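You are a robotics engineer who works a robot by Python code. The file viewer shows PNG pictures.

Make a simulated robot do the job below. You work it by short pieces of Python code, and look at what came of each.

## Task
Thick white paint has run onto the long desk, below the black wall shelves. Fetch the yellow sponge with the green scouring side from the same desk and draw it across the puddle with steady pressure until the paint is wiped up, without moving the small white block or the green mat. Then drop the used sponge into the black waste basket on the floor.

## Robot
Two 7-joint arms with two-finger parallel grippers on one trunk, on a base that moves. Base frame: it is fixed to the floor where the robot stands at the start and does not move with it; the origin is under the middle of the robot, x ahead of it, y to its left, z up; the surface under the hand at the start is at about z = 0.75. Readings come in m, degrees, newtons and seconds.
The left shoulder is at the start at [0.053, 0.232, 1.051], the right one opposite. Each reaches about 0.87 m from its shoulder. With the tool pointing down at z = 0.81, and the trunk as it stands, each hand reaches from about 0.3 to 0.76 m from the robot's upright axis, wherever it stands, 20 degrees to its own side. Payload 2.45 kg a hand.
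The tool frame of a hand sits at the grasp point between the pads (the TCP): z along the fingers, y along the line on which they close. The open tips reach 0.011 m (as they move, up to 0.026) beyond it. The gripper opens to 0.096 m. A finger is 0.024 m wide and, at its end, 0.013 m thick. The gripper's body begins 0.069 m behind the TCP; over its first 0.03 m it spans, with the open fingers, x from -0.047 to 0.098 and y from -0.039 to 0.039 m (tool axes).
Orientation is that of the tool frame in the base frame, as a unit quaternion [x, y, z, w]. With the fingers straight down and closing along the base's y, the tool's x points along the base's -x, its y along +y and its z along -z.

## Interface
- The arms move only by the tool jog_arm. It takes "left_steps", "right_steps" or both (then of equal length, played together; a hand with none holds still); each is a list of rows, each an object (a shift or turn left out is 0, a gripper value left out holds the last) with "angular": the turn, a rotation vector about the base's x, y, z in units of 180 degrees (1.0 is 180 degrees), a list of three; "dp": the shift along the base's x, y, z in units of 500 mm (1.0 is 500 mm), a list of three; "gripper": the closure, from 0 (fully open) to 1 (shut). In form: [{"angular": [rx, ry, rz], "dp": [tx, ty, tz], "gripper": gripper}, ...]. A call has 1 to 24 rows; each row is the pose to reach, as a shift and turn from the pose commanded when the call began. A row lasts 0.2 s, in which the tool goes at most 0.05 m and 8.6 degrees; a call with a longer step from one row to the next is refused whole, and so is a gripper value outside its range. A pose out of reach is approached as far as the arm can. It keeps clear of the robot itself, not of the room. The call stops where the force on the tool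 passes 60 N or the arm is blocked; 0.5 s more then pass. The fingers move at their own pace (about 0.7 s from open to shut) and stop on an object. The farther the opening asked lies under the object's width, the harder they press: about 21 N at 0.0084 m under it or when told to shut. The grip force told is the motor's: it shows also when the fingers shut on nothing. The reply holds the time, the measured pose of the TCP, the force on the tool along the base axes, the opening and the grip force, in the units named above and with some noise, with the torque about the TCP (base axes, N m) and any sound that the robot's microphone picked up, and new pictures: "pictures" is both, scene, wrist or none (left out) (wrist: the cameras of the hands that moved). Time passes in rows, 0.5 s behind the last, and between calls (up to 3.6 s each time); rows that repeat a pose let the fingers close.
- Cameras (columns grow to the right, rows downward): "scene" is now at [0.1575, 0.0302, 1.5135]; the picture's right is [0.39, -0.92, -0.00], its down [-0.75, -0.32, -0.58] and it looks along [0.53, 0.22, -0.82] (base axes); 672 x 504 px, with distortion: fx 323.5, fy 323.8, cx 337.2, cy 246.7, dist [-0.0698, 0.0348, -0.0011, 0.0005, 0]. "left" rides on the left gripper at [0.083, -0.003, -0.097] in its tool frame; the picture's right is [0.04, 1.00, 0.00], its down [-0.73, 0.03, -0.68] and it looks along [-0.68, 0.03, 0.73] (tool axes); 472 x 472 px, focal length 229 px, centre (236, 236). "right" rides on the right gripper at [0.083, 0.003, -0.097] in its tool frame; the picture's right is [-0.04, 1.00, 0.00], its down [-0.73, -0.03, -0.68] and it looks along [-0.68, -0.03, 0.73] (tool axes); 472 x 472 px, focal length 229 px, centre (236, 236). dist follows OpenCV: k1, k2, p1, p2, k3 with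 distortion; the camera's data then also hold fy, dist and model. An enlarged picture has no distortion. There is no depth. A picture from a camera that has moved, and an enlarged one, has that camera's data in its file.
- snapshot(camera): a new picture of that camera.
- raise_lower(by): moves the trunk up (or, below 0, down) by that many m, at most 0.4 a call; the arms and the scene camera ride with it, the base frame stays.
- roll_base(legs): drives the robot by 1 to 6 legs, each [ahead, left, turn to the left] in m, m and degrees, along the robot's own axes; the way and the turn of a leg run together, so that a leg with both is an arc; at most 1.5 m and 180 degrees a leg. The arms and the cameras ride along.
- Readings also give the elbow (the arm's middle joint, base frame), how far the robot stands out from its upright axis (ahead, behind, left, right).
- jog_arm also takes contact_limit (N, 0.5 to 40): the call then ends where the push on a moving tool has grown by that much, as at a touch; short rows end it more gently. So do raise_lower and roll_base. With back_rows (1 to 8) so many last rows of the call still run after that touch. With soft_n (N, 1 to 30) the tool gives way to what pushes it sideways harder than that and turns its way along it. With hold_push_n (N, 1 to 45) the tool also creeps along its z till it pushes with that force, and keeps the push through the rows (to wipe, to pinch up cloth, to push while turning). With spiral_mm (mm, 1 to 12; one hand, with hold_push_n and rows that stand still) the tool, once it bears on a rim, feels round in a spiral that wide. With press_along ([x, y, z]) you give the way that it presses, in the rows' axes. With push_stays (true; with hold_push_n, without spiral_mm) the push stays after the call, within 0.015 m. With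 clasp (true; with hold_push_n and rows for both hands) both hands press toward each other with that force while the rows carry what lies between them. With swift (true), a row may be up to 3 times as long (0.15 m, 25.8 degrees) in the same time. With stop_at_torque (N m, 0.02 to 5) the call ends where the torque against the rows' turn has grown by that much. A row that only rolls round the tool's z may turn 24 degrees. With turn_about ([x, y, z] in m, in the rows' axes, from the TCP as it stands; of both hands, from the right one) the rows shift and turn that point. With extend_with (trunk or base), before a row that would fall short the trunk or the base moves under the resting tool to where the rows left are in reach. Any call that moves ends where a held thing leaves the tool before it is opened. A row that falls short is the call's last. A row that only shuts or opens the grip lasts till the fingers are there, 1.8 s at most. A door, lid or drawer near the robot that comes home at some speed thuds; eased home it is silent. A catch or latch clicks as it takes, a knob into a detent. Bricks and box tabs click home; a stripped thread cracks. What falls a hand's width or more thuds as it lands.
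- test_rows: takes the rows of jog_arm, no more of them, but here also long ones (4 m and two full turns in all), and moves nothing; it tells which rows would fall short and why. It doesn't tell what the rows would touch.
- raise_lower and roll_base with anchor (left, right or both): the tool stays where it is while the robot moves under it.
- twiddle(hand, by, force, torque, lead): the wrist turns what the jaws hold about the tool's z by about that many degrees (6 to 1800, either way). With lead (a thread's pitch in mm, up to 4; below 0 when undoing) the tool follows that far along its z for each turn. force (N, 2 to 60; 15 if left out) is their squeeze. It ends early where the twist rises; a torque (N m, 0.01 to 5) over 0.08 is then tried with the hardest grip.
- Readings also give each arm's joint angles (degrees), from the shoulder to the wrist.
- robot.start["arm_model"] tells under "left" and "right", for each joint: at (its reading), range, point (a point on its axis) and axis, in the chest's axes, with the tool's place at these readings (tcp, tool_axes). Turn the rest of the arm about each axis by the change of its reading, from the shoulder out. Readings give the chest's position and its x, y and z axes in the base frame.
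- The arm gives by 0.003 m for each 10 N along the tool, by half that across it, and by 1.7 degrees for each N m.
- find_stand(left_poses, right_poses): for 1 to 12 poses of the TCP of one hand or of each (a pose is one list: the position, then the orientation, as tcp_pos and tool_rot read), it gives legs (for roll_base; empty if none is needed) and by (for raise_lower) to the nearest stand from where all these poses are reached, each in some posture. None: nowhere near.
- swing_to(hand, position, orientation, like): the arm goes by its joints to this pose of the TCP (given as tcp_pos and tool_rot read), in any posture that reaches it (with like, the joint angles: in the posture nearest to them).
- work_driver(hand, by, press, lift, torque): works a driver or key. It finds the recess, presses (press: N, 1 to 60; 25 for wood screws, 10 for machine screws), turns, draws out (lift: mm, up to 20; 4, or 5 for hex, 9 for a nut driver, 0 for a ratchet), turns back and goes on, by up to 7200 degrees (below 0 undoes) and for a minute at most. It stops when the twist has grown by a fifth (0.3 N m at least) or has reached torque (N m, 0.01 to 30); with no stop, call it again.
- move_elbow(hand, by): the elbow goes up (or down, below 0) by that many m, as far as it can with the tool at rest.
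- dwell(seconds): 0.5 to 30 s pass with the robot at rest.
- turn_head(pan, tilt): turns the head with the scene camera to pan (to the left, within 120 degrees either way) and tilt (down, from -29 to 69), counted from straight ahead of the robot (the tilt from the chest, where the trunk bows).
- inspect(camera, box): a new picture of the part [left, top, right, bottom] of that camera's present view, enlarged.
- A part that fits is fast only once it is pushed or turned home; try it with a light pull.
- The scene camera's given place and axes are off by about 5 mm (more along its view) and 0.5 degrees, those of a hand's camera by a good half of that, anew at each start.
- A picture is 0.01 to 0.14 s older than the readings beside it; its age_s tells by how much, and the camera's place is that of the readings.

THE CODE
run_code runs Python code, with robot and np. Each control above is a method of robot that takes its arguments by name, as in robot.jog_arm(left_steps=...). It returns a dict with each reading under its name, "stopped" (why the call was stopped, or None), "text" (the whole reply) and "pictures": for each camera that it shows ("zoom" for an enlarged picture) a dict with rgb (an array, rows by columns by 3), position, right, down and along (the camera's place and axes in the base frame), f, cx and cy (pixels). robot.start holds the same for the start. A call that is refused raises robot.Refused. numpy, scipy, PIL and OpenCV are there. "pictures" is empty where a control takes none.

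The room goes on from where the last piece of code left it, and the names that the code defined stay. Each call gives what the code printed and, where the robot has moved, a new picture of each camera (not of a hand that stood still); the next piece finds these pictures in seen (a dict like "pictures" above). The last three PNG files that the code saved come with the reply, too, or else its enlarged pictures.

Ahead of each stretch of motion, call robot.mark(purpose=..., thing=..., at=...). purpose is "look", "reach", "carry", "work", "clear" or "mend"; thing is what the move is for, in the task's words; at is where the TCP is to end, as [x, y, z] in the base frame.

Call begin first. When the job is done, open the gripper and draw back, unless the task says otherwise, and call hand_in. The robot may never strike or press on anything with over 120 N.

Request:
begin()

```text
The code runs in /workdir/runs/start0.
t: 0.0
left_tcp_pos: [0.3703, 0.2618, 1.0255]
left_tool_rot: [0.0, 1.0, 0.0, -0.001]
left_ft_force: [-0.6, 0.5, -0.4]
left_ft_torque: [0.02, 0.05, -0.03]
left_grip_width: 0.0961
left_gripper_force: 0.1
left_joint angles: [106.3, 60.2, -62.1, 124.4, -66.3, 115.2, -109.6]
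left_elbow: [0.2436, 0.5161, 1.0886]
right_tcp_pos: [0.4544, -0.1568, 1.0324]
right_tool_rot: [0.0, 1.0, -0.001, -0.001]
right_ft_force: [-0.2, 0.3, 0.6]
right_ft_torque: [0.02, 0.02, 0.01]
right_grip_width: 0.096
right_gripper_force: 0.1
right_joint angles: [106.4, 37.8, -66.0, 106.5, -75.5, 115.2, -107.0]
right_elbow: [0.3396, -0.4213, 1.0993]
trunk travel left (down, up): [-0.221, 0.346]
robot x, y, heading: [-0.0032, -0.0017, -0.1]
stands out: [0.5, 0.276, 0.593, 0.496]
chest position: [0.039, 0.0016, 1.053]
chest axes: [[0.9863, -0.0001, -0.1647], [0.0, 1.0, -0.0008], [0.1647, 0.0008, 0.9863]]
head pan, tilt: [22.9, 54.6]
at 0 s; pictures: scene, right, left
```

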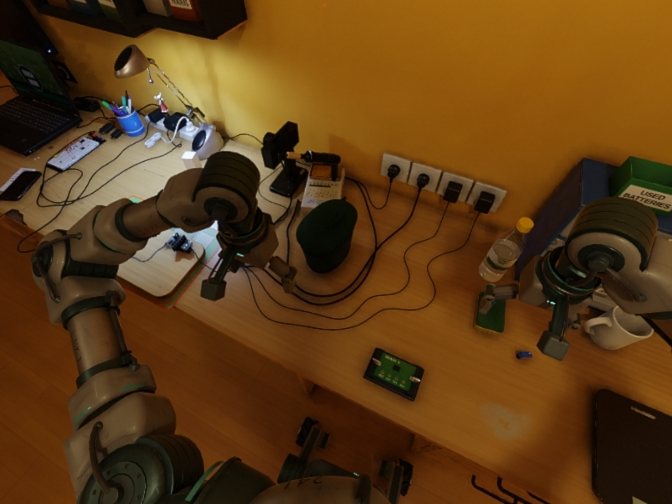

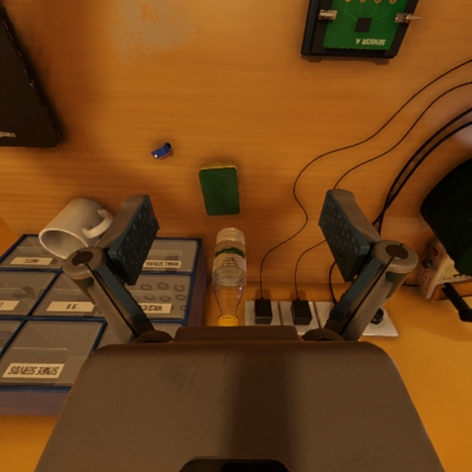

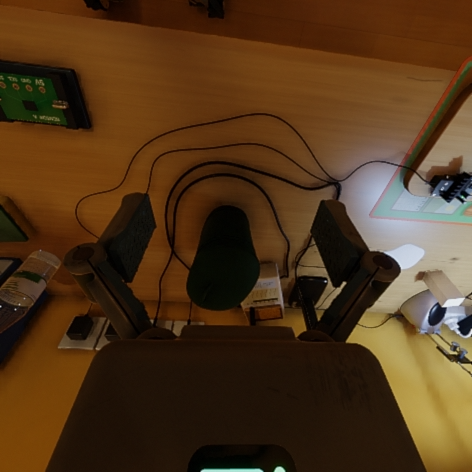

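```python
import cv2, numpy as np
from PIL import Image
print(robot.start.keys())
P0=robot.start['pictures']
for k,v in P0.items():
    print(k,{a:b for a,b in v.items() if a!='rgb'})
def save(p,name,s=1):
    im=Image.fromarray(p['rgb'] if isinstance(p,dict) else p)
    if s!=1: im=im.resize((int(im.width*s),int(im.height*s)),Image.LANCZOS)
    im.save(name)
save(P0['scene'],'s.png',2); save(P0['left'],'l.png',2); save(P0['right'],'r.png',2)
print(robot.start['arm_model'])
```

```text
dict_keys(['stopped', 'text', 't', 'left_tcp_pos', 'left_tool_rot', 'left_ft_force', 'left_ft_torque', 'left_grip_width', 'left_gripper_force', 'left_joint angles', 'left_elbow', 'right_tcp_pos', 'right_tool_rot', 'right_ft_force', 'right_ft_torque', 'right_grip_width', 'right_gripper_force', 'right_joint angles', 'right_elbow', 'trunk travel left (down, up)', 'robot x, y, heading', 'stands out', 'chest position', 'chest axes', 'head pan, tilt', 'pictures', 'arm_model'])
scene {'position': array([0.1575, 0.0302, 1.5135]), 'right': array([ 0.389 , -0.9212, -0.001 ]), 'down': array([-0.7536, -0.3176, -0.5756]), 'along': array([ 0.5299,  0.2247, -0.8178]), 'f': 323.5, 'cx': 337.2, 'cy': 246.7, 'fy': 323.8, 'dist': array([-0.0698,  0.0348, -0.0011,  0.0005,  0.    ]), 'model': 'radial', 'age_s': 0.055}
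right {'position': array([ 0.3698, -0.1543,  1.1301]), 'right': array([ 0.0413,  0.9991, -0.    ]), 'down': array([ 0.7345, -0.0304,  0.6779]), 'along': array([ 0.6773, -0.0281, -0.7351]), 'f': 229.1, 'cx': 236.0, 'cy': 236.0, 'age_s': 0.04}
left {'position': array([0.2864, 0.26  , 1.1234]), 'right': array([-0.0401,  0.9992, -0.0019]), 'down': array([0.7338, 0.0308, 0.6786]), 'along': array([ 0.6782,  0.0258, -0.7344]), 'f': 229.1, 'cx': 236.0, 'cy': 236.0, 'age_s': 0.051}
{'left': {'at': [106.34, 60.24, -62.15, 124.4, -66.31, 115.16, -109.57], 'range': [[-66.0, 170.0], [-23.0, 147.0], [-147.0, 147.0], [2.0, 144.0], [-164.0, 164.0], [-115.0, 115.0], [-172.0, 172.0]], 'point': [[0.0151, 0.1606, 0.0008], [0.0151, 0.2316, 0.0008], [0.064, 0.3209, 0.0155], [0.1966, 0.5161, 0.07], [0.242, 0.4439, 0.1327], [0.2912, 0.2602, 0.2338], [0.3004, 0.2602, 0.1796]], 'axis': [[0.0001, -1.0, -0.0008], [-0.2857, -0.0008, 0.9583], [-0.4756, -0.8681, -0.1425], [0.6413, -0.2313, -0.7316], [-0.2281, 0.8529, -0.4696], [0.9285, 0.3357, 0.1586], [-0.1681, -0.0008, 0.9858]], 'slides': [False, False, False, False, False, False, False], 'tcp': [0.3259, 0.2603, 0.0301], 'tool_axes': [[-0.9858, -0.0007, -0.1681], [-0.0008, 1.0, 0.0007], [0.1681, 0.0008, -0.9858]]}, 'right': {'at': [106.43, 37.85, -65.98, 106.46, -75.53, 115.21, -106.95], 'range': [[-66.0, 170.0], [-23.0, 147.0], [-147.0, 147.0], [2.0, 144.0], [-164.0, 164.0], [-115.0, 115.0], [-172.0, 172.0]], 'point': [[0.0151, -0.1622, 0.0005], [0.0151, -0.2332, 0.0005], [0.093, -0.2964, 0.0238], [0.2875, -0.4219, 0.0949], [0.3323, -0.3458, 0.1534], [0.3728, -0.1595, 0.2535], [0.3821, -0.1594, 0.1993]], 'axis': [[0.0001, -1.0, -0.0008], [0.2872, 0.0008, -0.9579], [0.7565, -0.6136, 0.2263], [-0.5015, -0.3222, 0.8029], [0.1882, 0.8652, 0.4647], [-0.943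, 0.2915, -0.1608], [0.1682, 0.0006, -0.9857]], 'slides': [False, False, False, False, False, False, False], 'tcp': [0.4076, -0.1593, 0.0498], 'tool_axes': [[-0.9857, -0.0001, -0.1682], [-0.0002, 1.0, 0.0005], [0.1682, 0.0006, -0.9857]]}}
at 0 s; pictures: s.png, l.png, r.png
```

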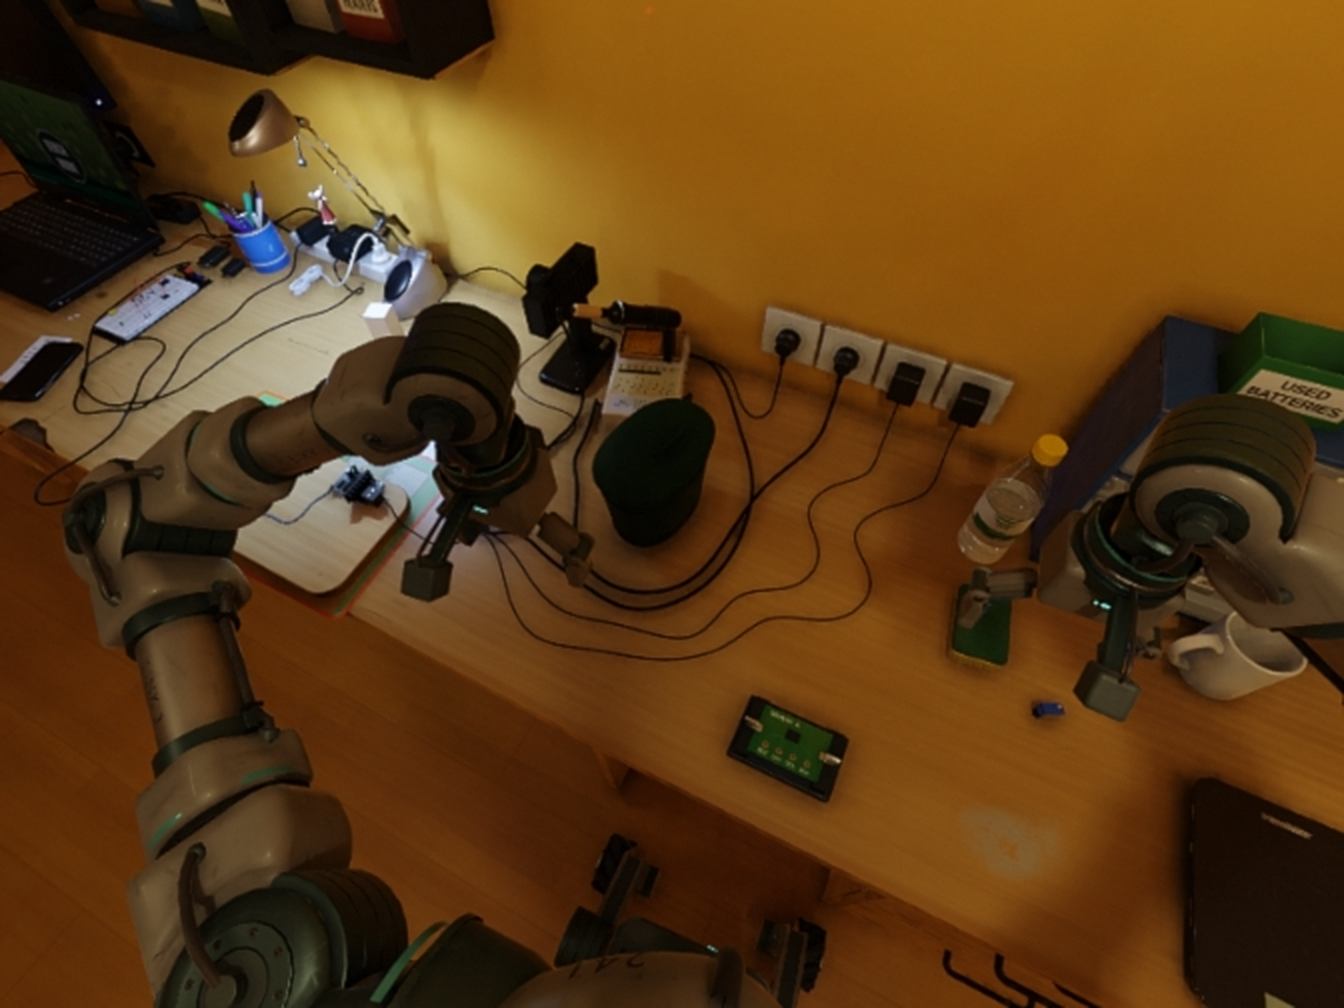

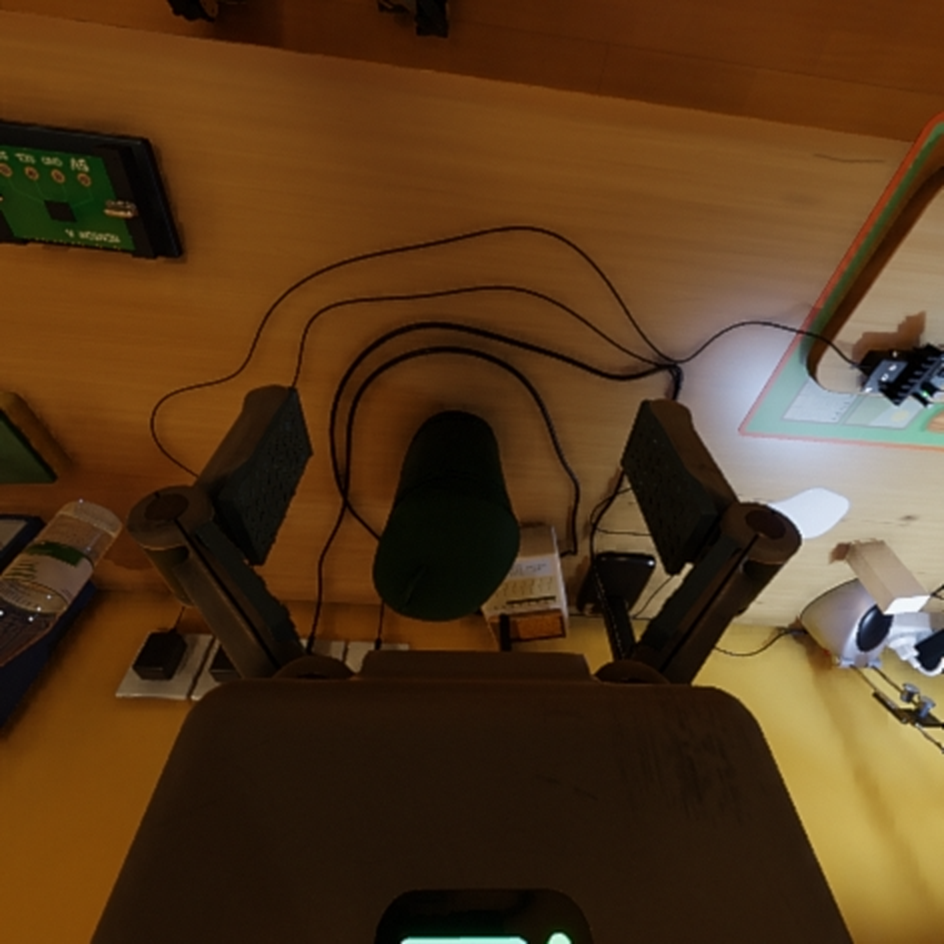

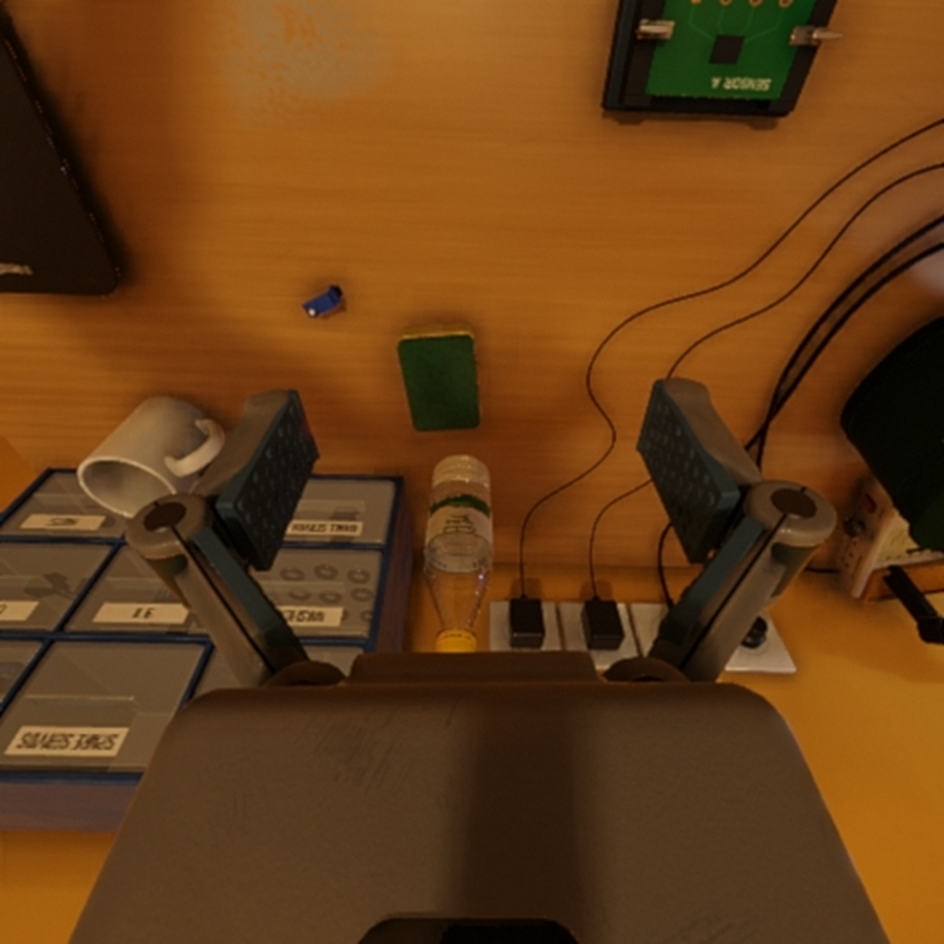

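```python
def ray(p,u,v):
    f=p['f']; fy=p.get('fy',f)
    if 'dist' in p and p['dist'] is not None:
        K=np.array([[f,0,p['cx']],[0,fy,p['cy']],[0,0,1.]])
        xy=cv2.undistortPoints(np.array([[[u,v]]],float),K,np.array(p['dist'],float))[0,0]
    else: xy=[(u-p['cx'])/f,(v-p['cy'])/fy]
    d=np.array(p['along'])+xy[0]*np.array(p['right'])+xy[1]*np.array(p['down'])
    return np.array(p['position'],float),d/np.linalg.norm(d)
def onz(p,u,v,z=0.75):
    o,d=ray(p,u,v); return o+d*(z-o[2])/d[2]
def proj(p,X):
    X=np.array(X,float)-p['position']
    c=np.array([X@p['right'],X@p['down'],X@p['along']])
    f=p['f']; fy=p.get('fy',f)
    K=np.array([[f,0,p['cx']],[0,fy,p['cy']],[0,0,1.]])
    return cv2.projectPoints(c[None],np.zeros(3),np.zeros(3),K,np.array(p.get('dist',np.zeros(5)),float))[0][0,0]
def tri(*obs):
    A=np.zeros((3,3));b=np.zeros(3);rs=[]
    for p,u,v in obs:
        o,d=ray(p,u,v);M=np.eye(3)-np.outer(d,d);A+=M;b+=M@o;rs.append((o,d))
    X=np.linalg.solve(A,b)
    return X,[float(np.linalg.norm(np.cross(X-o,d))) for o,d in rs]
def bright(p,g=0.6):
    a=p['rgb'] if isinstance(p,dict) else p
    return (255*(a/255.)**g).astype(np.uint8)
np.set_printoptions(precision=4,suppress=True)
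zs=robot.inspect(camera='scene',box=[440,260,552,344])['pictures']['zoom']
zr=robot.inspect(camera='right',box=[170,140,270,240])['pictures']['zoom']
zl=robot.inspect(camera='left',box=[332,190,472,330])['pictures']['zoom']
for z in (zs,zr,zl): print(z['rgb'].shape,{a:b for a,b in z.items() if a!='rgb'})
save(bright(zs),'a.png');save(bright(zr),'b.png');save(zl,'c.png')
```

```text
(506, 672, 3) {'position': array([0.1575, 0.0302, 1.5135]), 'right': array([ 0.389 , -0.9212, -0.001 ]), 'down': array([-0.7536, -0.3176, -0.5756]), 'along': array([ 0.5299,  0.2247, -0.8178]), 'f': 1850.5, 'cx': -591.8, 'cy': -72.3, 'age_s': 0.055}
(472, 472, 3) {'position': array([ 0.3698, -0.1543,  1.1301]), 'right': array([ 0.0413,  0.9991, -0.    ]), 'down': array([ 0.7345, -0.0304,  0.6779]), 'along': array([ 0.6773, -0.0281, -0.7351]), 'f': 1081.1, 'cx': 311.5, 'cy': 453.1, 'age_s': 0.04}
(472, 472, 3) {'position': array([0.2864, 0.26  , 1.1234]), 'right': array([-0.0401,  0.9992, -0.0019]), 'down': array([0.7338, 0.0308, 0.6786]), 'along': array([ 0.6782,  0.0258, -0.7344]), 'f': 772.2, 'cx': -323.7, 'cy': 155.1, 'age_s': 0.051}
at 0 s; pictures: a.png, b.png, c.png
```

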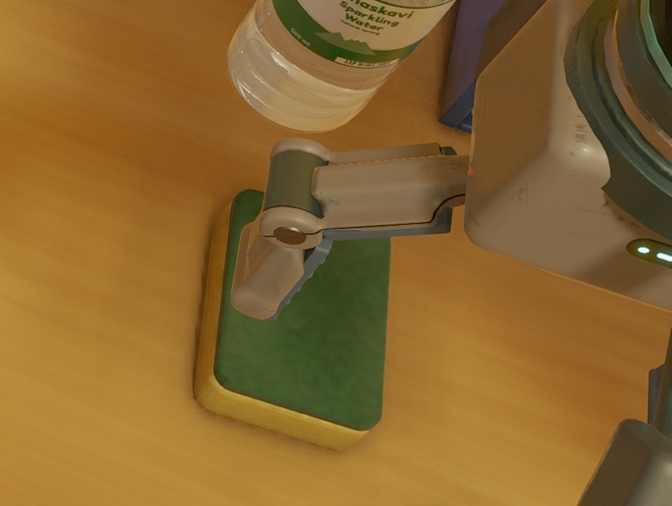

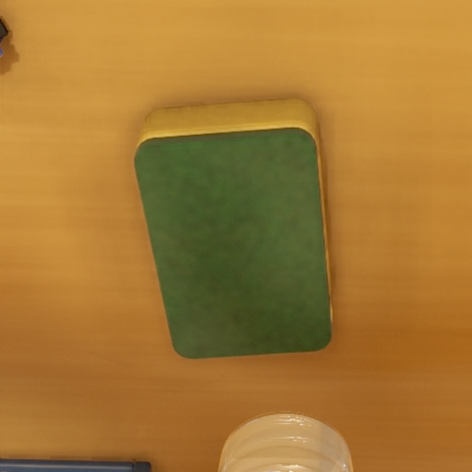

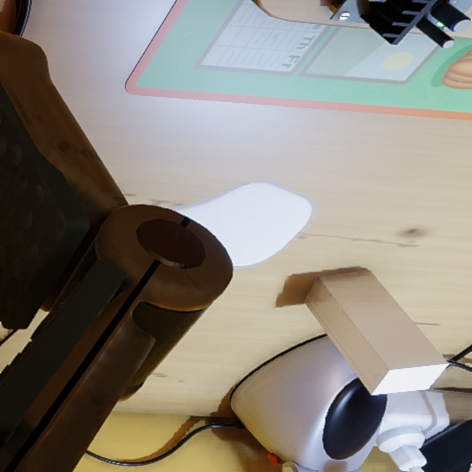

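```python
# sponge top corners (virtual sharp corners)
# near-left (+y): scene (212,385), right (316,125); near-right: scene(381,435), right(132,140); far-left: scene(232,187), right(333,350)
for n,a,b in [('NL',(212,385),(316,125)),('NR',(381,435),(132,140)),('FL',(232,187),(333,350))]:
    print(n,tri((zs,*a),(zr,*b)))
for z in (0.775,0.78,0.785):
    print(z,[onz(zr,*b,z) for b in [(316,125),(132,140),(333,350),(175,360)]])
print('bottom NL',tri((zs,194,406),(zr,313,96)))
print('bottom NR',tri((zs,352,453),(zr,144,110)))
print('puddle',[onz(zl,*b) for b in [(180,208),(230,190),(260,182),(295,193),(312,208),(300,232),(270,256),(235,267)]])
print('mat',[onz(zl,*b) for b in [(126,92),(470,119),(178,0)]])
print('block',[onz(zl,*b) for b in [(305,303),(320,272),(368,267)]])
print('block top',tri((P0['scene'],189,155.5),(zl,410,378)))
S=P0['scene']
print('edge',[onz(S,*b) for b in [(180,309),(300,375),(420,436),(530,496),(20,222)]])
print('wall',[onz(S,*b) for b in [(235,141),(370,183),(510,232)]])
```

```text
NL (array([ 0.5338, -0.1588,  0.7998]), [0.0040972650473540696, 0.004097265047354253])
NR (array([ 0.5217, -0.2129,  0.8308]), [0.004527177521602421, 0.004527177521602692])
FL (array([ 0.6459, -0.1577,  0.7726]), [0.0035508480004830065, 0.0035508480004834203])
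0.775 [array([ 0.5414, -0.1599,  0.775 ]), array([ 0.5443, -0.2249,  0.775 ]), array([ 0.6398, -0.1567,  0.775 ]), array([ 0.6423, -0.2222,  0.775 ])]
0.78 [array([ 0.5389, -0.1598,  0.78  ]), array([ 0.5418, -0.2239,  0.78  ]), array([ 0.636 , -0.1566,  0.78  ]), array([ 0.6384, -0.2212,  0.78  ])]
0.785 [array([ 0.5365, -0.1597,  0.785 ]), array([ 0.5394, -0.2229,  0.785 ]), array([ 0.6322, -0.1566,  0.785 ]), array([ 0.6346, -0.2202,  0.785 ])]
bottom NL (array([ 0.5339, -0.1595,  0.7776]), [0.004002889784669553, 0.004002889784669435])
bottom NR (array([ 0.5228, -0.2118,  0.8077]), [0.004308261547510555, 0.004308261547510296])
puddle [array([0.6669, 0.6283, 0.75  ]), array([0.6479, 0.6538, 0.75  ]), array([0.6395, 0.6701, 0.75  ]), array([0.6489, 0.7   , 0.75  ]), array([0.663 , 0.7206, 0.75  ]), array([0.688, 0.727, 0.75 ]), array([0.7152, 0.7204, 0.75  ]), array([0.729 , 0.7012, 0.75  ])]
mat [array([0.5672, 0.5457, 0.75  ]), array([0.5794, 0.7711, 0.75  ]), array([0.5026, 0.5464, 0.75  ])]
block [array([0.7708, 0.7808, 0.75  ]), array([0.7321, 0.7691, 0.75  ]), array([0.7247, 0.8017, 0.75  ])]
block top (array([0.7567, 0.8122, 0.8239]), [0.0060142488506056664, 0.006014248850605684])
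edge [array([0.313 , 0.5377, 0.75  ]), array([0.2901, 0.1791, 0.75  ]), array([ 0.2755, -0.1059,  0.75  ]), array([ 0.2574, -0.3271,  0.75  ]), array([0.3482, 1.204 , 0.75  ])]
wall [array([0.954 , 0.7904, 0.75  ]), array([0.9358, 0.2402, 0.75  ]), array([ 0.9054, -0.2216,  0.75  ])]
at 0 s; pictures: none, as the robot has not moved
```

```python
zl2=robot.inspect(camera='left',box=[0,180,80,260])['pictures']['zoom']
save(bright(zl2,0.5),'a.png',2)
zs2=robot.inspect(camera='scene',box=[100,60,300,210])['pictures']['zoom']
save(zs2,'b.png',1.5)
save(bright(S,0.5),'c.png',2)
```

```text
at 0 s; pictures: a.png, b.png, c.png
```

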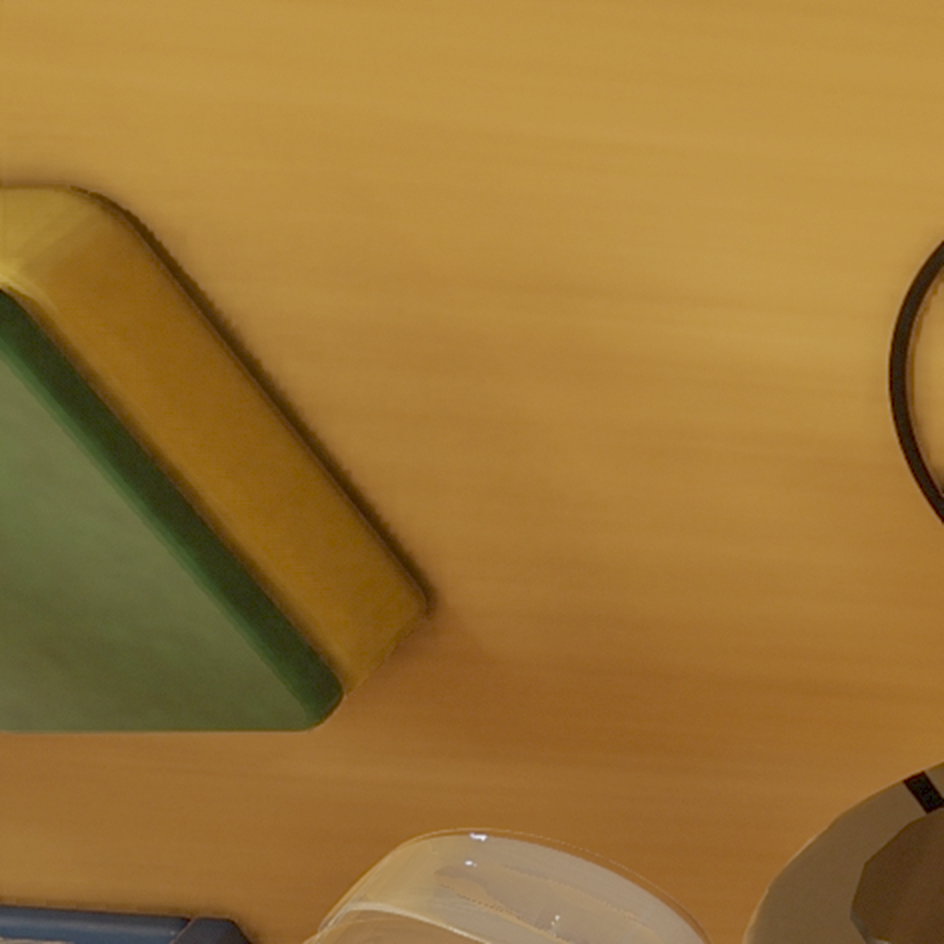

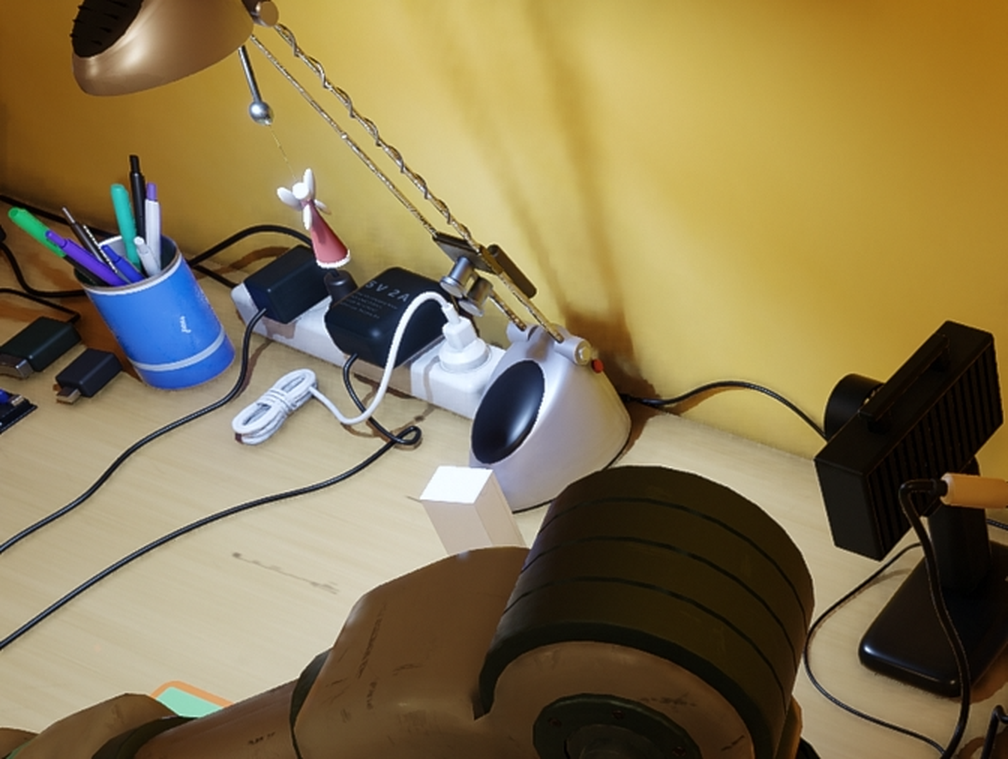

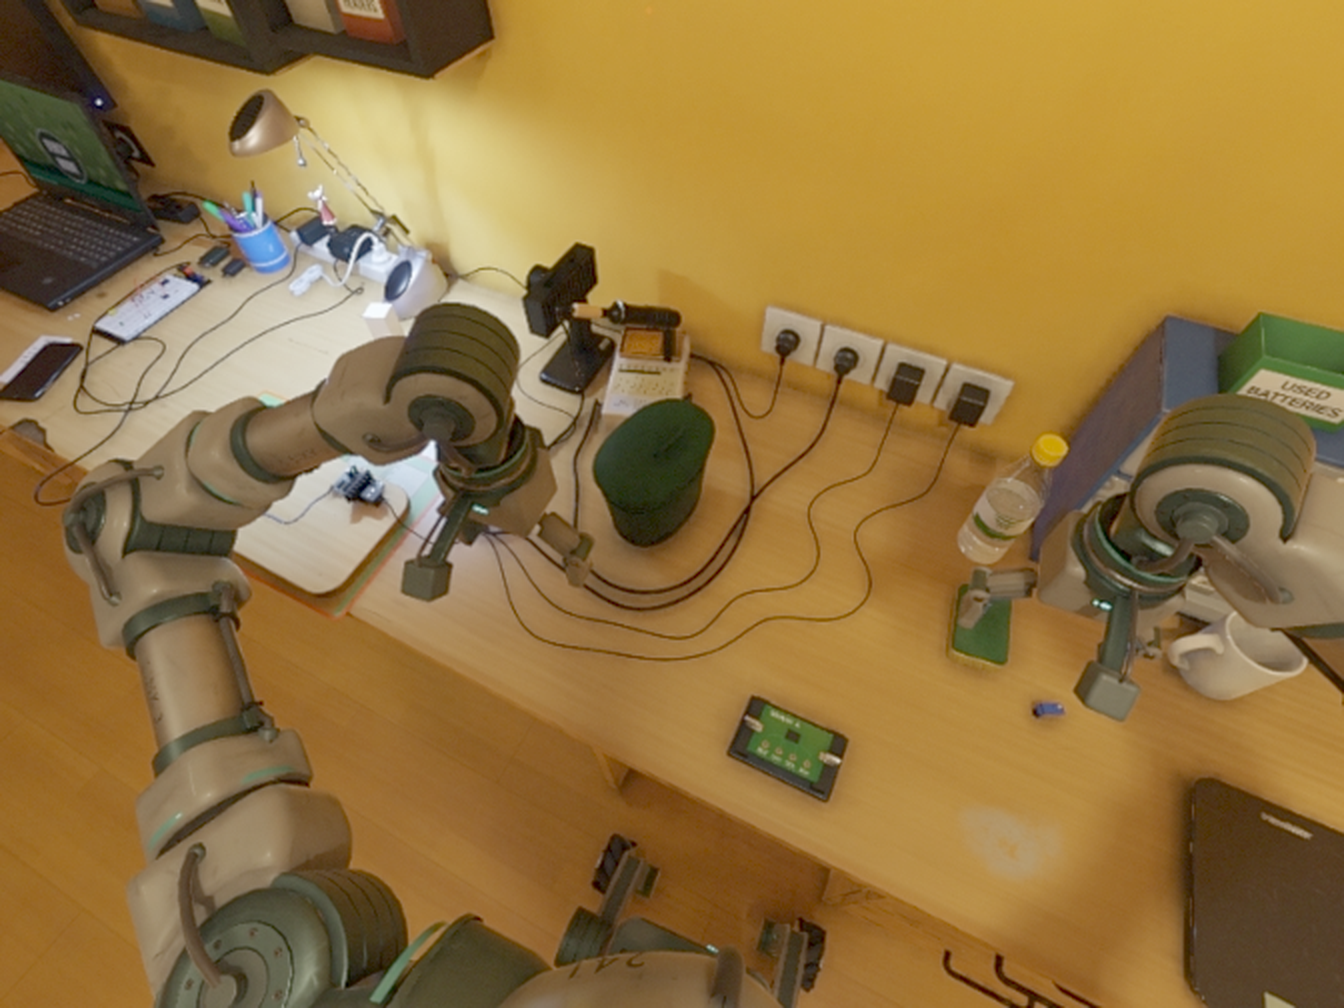

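```python
print('FL top',tri((zl2,325/2,731/2),(zr,333,350)))
print('FL top3',tri((zl2,325/2,731/2),(zr,333,350),(zs,232,187)))
print('NL bot',tri((zl2,105/2,187/2),(zr,314,95)))
print('FL bot',tri((zl2,440/2,615/2),(zr,333,312)))
print('bottle base',onz(zr,285,414), 'cap',tri((S,525,224),(P0['right'],228,321)))
robot.mark(purpose='look',thing='black waste basket',at=[0.4544,-0.1568,1.0324])
r=robot.turn_head(pan=95,tilt=45)
S1=r['pictures']['scene']; save(bright(S1,0.5),'a.png',2)
print(r['text'])
```

```text
FL top (array([ 0.6322, -0.1565,  0.7858]), [0.00047445088571013193, 0.0004744508857103413])
FL top3 (array([ 0.6352, -0.1564,  0.786 ]), [0.002193415045070339, 0.0029889378837754466, 0.005041158456736704])
NL bot (array([ 0.5407, -0.1603,  0.7544]), [0.0009107365495047384, 0.0009107365495047481])
FL bot (array([ 0.6337, -0.1564,  0.7555]), [0.000760984694800821, 0.0007609846948008196])
bottle base [ 0.6949 -0.1801  0.75  ] cap (array([ 0.7626, -0.1884,  0.9324]), [0.004102295410943173, 0.004102295410943216])
t: 1.8
left_tcp_pos: [0.3701, 0.2621, 1.0253]
left_tool_rot: [0.0, 1.0, 0.0, -0.001]
left_ft_force: [-0.7, -0.5, -0.4]
left_ft_torque: [0.02, -0.03, 0.0]
left_grip_width: 0.0961
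left_gripper_force: 0.0
left_joint angles: [106.3, 60.3, -62.1, 124.4, -66.3, 115.1, -109.6]
left_elbow: [0.2436, 0.5161, 1.0886]
right_tcp_pos: [0.4543, -0.1569, 1.0327]
right_tool_rot: [0.0, 1.0, -0.001, -0.001]
right_ft_force: [-0.7, 0.5, -0.3]
right_ft_torque: [0.0, -0.01, 0.02]
right_grip_width: 0.096
right_gripper_force: 0.1
right_joint angles: [106.5, 37.8, -66.0, 106.4, -75.5, 115.3, -107.0]
right_elbow: [0.3396, -0.4213, 1.0993]
trunk travel left (down, up): [-0.221, 0.346]
robot x, y, heading: [-0.0032, -0.0017, -0.1]
stands out: [0.501, 0.276, 0.593, 0.495]
chest position: [0.0389, 0.0017, 1.053]
chest axes: [[0.9863, -0.0001, -0.1647], [0.0, 1.0, -0.0008], [0.1647, 0.0008, 0.9863]]
head pan, tilt: [94.9, 45.0]
at 2 s; pictures: scene, a.png
```

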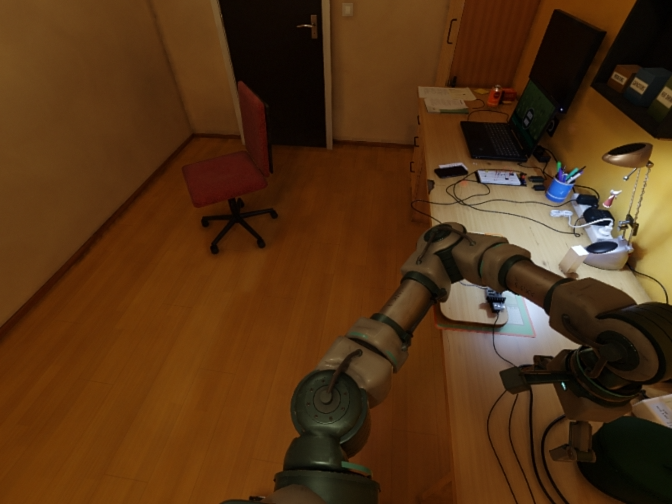

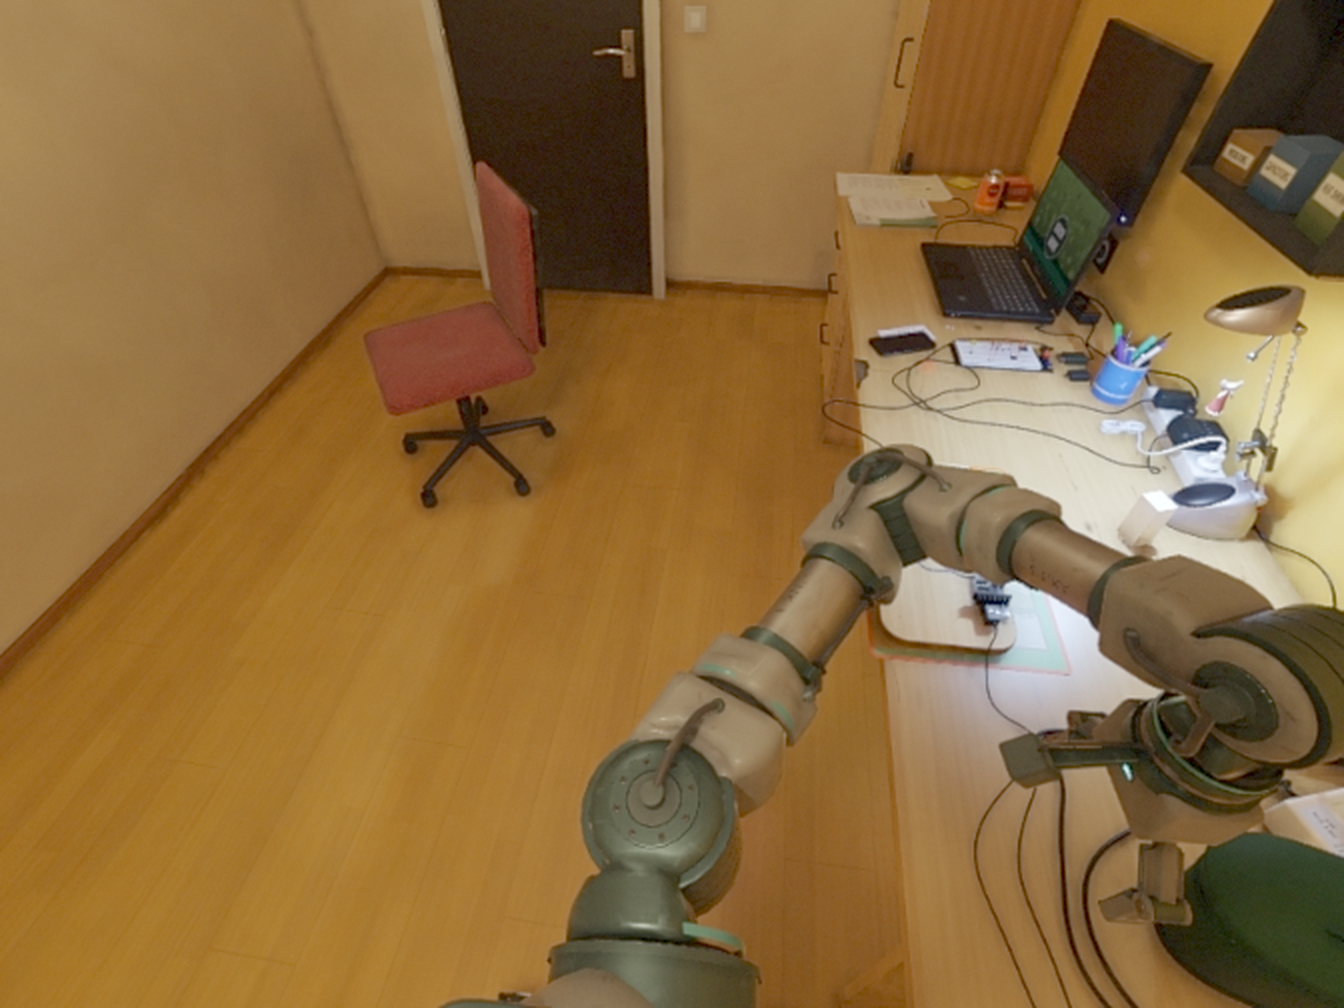

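```python
r=robot.turn_head(pan=-100,tilt=42)
S2=r['pictures']['scene']; save(bright(S2,0.5),'a.png',2)
```

```text
at 5 s; pictures: scene, a.png
```

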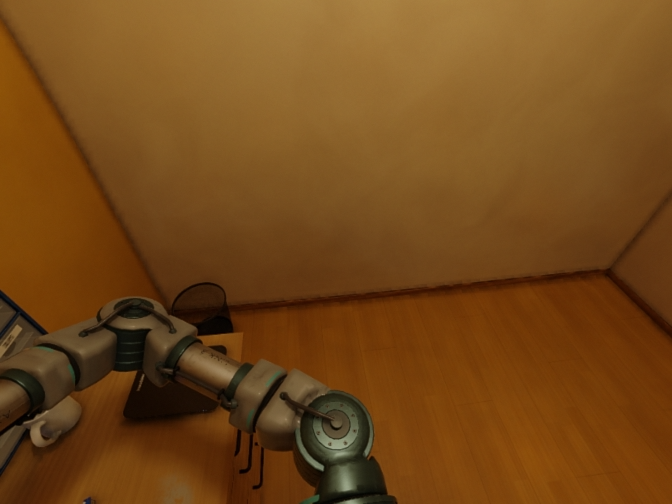

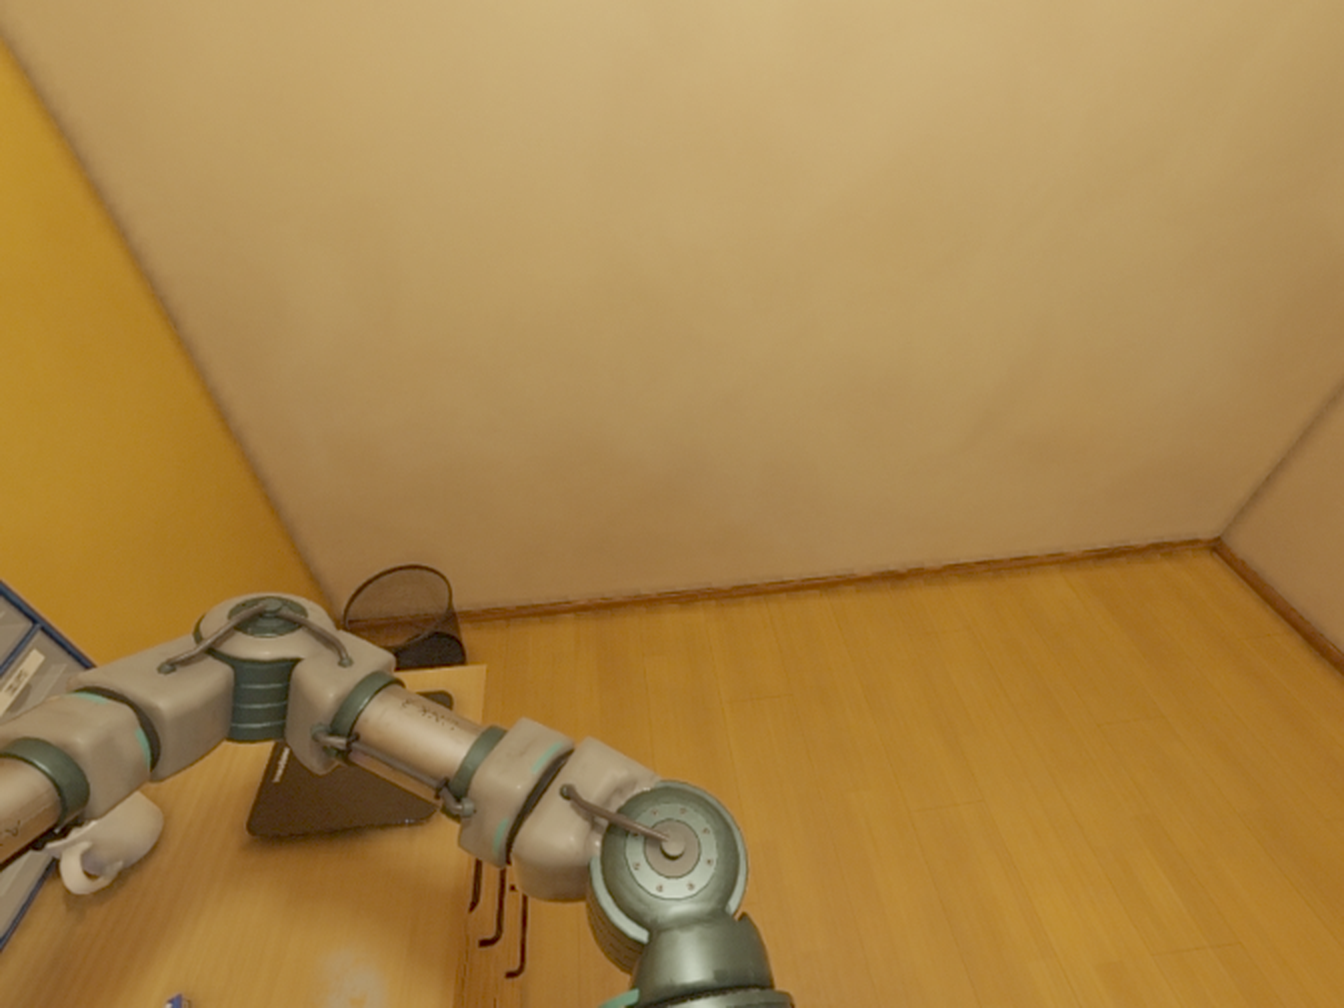

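```python
ZD=0.753
print('desk corner',onz(S2,243,332,ZD),onz(S2,198,336,ZD),onz(S2,227,500,ZD))
print('wall R',onz(S2,235,311,0),onz(S2,400,296,0),onz(S2,605,273,0),onz(S2,670,337,0))
for z in (0.25,0.3,0.35): print('rim',z,[onz(S2,*b,z) for b in [(207,283),(226,298),(195,324),(172,309)]])
print('basket bottom',onz(S2,232,329,0),onz(S2,220,316,0))
print('left edge',[onz(S1,*b,ZD) for b in [(455,500),(443,335),(431,220),(418,88)]])
print('chair',[onz(S1,*b,0) for b in [(274,217),(262,247),(214,252)]])
print('lamp head',tri((S,131,61),(S1,628,155)))
print('lamp ball',tri((S,151,81.5),(S1,626,178)))
print('block top',tri((S,189,155.5),(S1,580,250)))
print('mat corner',tri((zl,126,92),(S1,535.5,336.5)))
print('mat corner near',tri((S,172,308),(S1,436,328)))
print('shelf',tri((S,36,13),(S1,591,85)), tri((S,135,37.5),(S1,656,138)))
print('shelf end', onz(S,215,39,1.15),onz(S,247,19,1.15))
print('black thing base',onz(S,285,196,ZD),onz(S,270,188,ZD), 'green', onz(S,320,272,ZD))
print('green top',tri((S,328,226),(P0['left'],223,275)))
```

```text
desk corner [ 0.2433 -0.6308  0.753 ] [ 0.3679 -0.6373  0.753 ] [ 0.2622 -0.2431  0.753 ]
wall R [ 0.4587 -1.3128  0.    ] [-0.5273 -1.2597  0.    ] [-1.9578 -1.2012  0.    ] [-1.9247 -0.7102  0.    ]
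rim 0.25 [array([ 0.5547, -1.3235,  0.25  ]), array([ 0.4459, -1.2027,  0.25  ]), array([ 0.581 , -1.0647,  0.25  ]), array([ 0.7081, -1.1741,  0.25  ])]
rim 0.3 [array([ 0.536 , -1.2752,  0.3   ]), array([ 0.4314, -1.1591,  0.3   ]), array([ 0.5612, -1.0265,  0.3   ]), array([ 0.6834, -1.1316,  0.3   ])]
rim 0.35 [array([ 0.5172, -1.2268,  0.35  ]), array([ 0.4169, -1.1154,  0.35  ]), array([ 0.5414, -0.9882,  0.35  ]), array([ 0.6586, -1.0891,  0.35  ])]
basket bottom [ 0.4687 -1.1891  0.    ] [ 0.5431 -1.2902  0.    ]
left edge [array([0.2979, 0.1832, 0.753 ]), array([0.3226, 0.5443, 0.753 ]), array([0.3452, 1.0209, 0.753 ]), array([0.4286, 2.4191, 0.753 ])]
chair [array([-0.548 ,  1.8718,  0.    ]), array([-0.5585,  1.5579,  0.    ]), array([-0.868 ,  1.4852,  0.    ])]
lamp head (array([0.7408, 0.8568, 1.1299]), [0.0023040871728009634, 0.002304087172801479])
lamp ball (array([0.7408, 0.8176, 1.086 ]), [0.00442622933231129, 0.004426229332311324])
block top (array([0.7192, 0.7724, 0.8708]), [0.005729661150151685, 0.005729661150151527])
mat corner (array([0.6251, 0.6059, 0.6719]), [0.0009668054111978963, 0.0009668054111978436])
mat corner near (array([0.3143, 0.5825, 0.7199]), [0.002571457782098721, 0.002571457782098881])
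shelf (array([0.7782, 1.1945, 1.1811]), [0.006526718790925192, 0.006526718790925171]) (array([0.8233, 0.9102, 1.1491]), [0.00425665365537407, 0.004256653655374111])
shelf end [0.884  0.6878 1.15  ] [1.0296 0.6812 1.15  ]
black thing base [0.7695 0.4733 0.753 ] [0.7826 0.5369 0.753 ] green [0.5544 0.2496 0.753 ]
green top (array([0.6236, 0.2516, 0.8674]), [0.0033731519739232606, 0.0033731519739232155])
at 5 s; pictures: none, as the robot has not moved
```

```python
from scipy.spatial.transform import Rotation as Rot, Slerp
DOWN=Rot.from_quat([0,1,0,0])
def ori(yaw=0,pitch=0): return Rot.from_euler('z',yaw,degrees=True)*Rot.from_euler('y',pitch,degrees=True)*DOWN
last=r
def pose(h='right'): return np.array(last[h+'_tcp_pos']),Rot.from_quat(last[h+'_tool_rot'])
def bez(ctrl,n=400):
    c=np.array(ctrl,float); t=np.linspace(0,1,n)[:,None,None]
    P=np.repeat(c[None],n,0)
    while P.shape[1]>1: P=(1-t)*P[:,:-1]+t*P[:,1:]
    return P[:,0]
def rows_curve(ctrl,R1=None,n=10,grip=None,h='right',ease=True):
    p0,R0=pose(h); P=bez([p0]+list(ctrl))
    s=np.r_[0,np.cumsum(np.linalg.norm(np.diff(P,axis=0),axis=1))]
    rv=np.zeros(3) if R1 is None else (R1*R0.inv()).as_rotvec()
    rows=[]
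    for i in range(1,n+1):
        u=i/n
        if ease: u=0.35*u+0.65*(0.5-0.5*np.cos(np.pi*u))
        p=np.array([np.interp(u*s[-1],s,P[:,k]) for k in range(3)])
        row={'dp':((p-p0)/0.5).tolist(),'angular':(rv*u/np.pi).tolist()}
        if grip is not None: row['gripper']=float(grip)
        rows.append(row)
    return rows
def show(r,h='right'):
    print('stopped:',r['stopped'])
    for k in ['t',h+'_tcp_pos',h+'_tool_rot',h+'_ft_force',h+'_ft_torque',h+'_grip_width',h+'_gripper_force',h+'_joint angles',h+'_elbow','robot x, y, heading','stands out','chest position']:
        print(' ',k,r.get(k))
rows=rows_curve([[0.586,-0.19,0.97],[0.586,-0.19,0.85]],ori(1.8),n=8)
print(robot.test_rows(right_steps=rows)['text'])
rows2=rows_curve([[0.586,-0.19,0.97],[0.586,-0.19,0.785]],ori(1.8),n=8)
print(robot.test_rows(right_steps=rows2)['text'])
print(onz(S1,535.5,336.5,ZD),onz(zl,126,92,ZD))
```

```text
every row is in reach
every row is in reach
[0.5728 0.557  0.753 ] [0.565  0.5434 0.753 ]
at 5 s; pictures: scene
```

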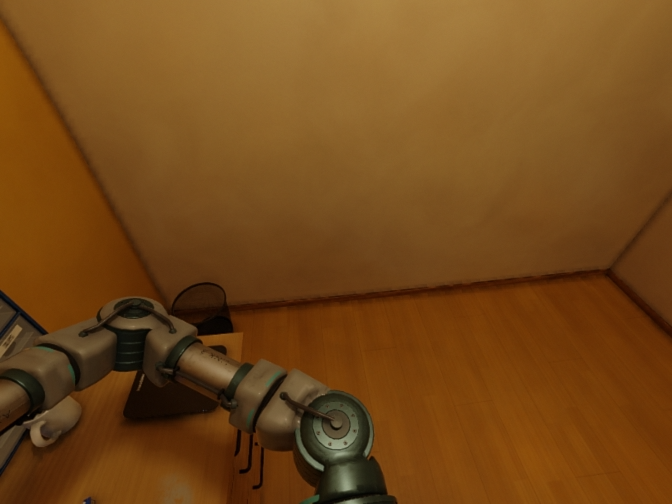

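```python
robot.mark(purpose='reach',thing='yellow sponge',at=[0.586,-0.19,0.785])
last=robot.turn_head(pan=-10,tilt=48)
rows=rows_curve([[0.586,-0.19,0.97],[0.586,-0.19,0.84]],ori(1.8),n=9)
last=robot.jog_arm(right_steps=rows,pictures='both'); show(last)
R1=last['pictures']['right']; S3=last['pictures']['scene']
save(bright(R1),'a.png',2)
z3=robot.inspect(camera='scene',box=[350,170,490,275])['pictures']['zoom']; save(bright(z3),'b.png',1.5)
```

```text
stopped: None
  t 9.9
  right_tcp_pos [0.5833, -0.1902, 0.8417]
  right_tool_rot [-0.017, 1.0, -0.002, 0.001]
  right_ft_force [0.5, 0.6, -1.0]
  right_ft_torque [0.02, 0.02, 0.01]
  right_grip_width 0.096
  right_gripper_force 0.1
  right_joint angles [99.5, 36.3, -90.3, 85.6, -90.1, 89.7, -132.6]
  right_elbow [0.3481, -0.4134, 1.0534]
  robot x, y, heading [-0.0032, -0.0017, -0.1]
  stands out [0.636, 0.276, 0.593, 0.48]
  chest position [0.0392, 0.0014, 1.0534]
at 10 s; pictures: scene, right, a.png, b.png
```

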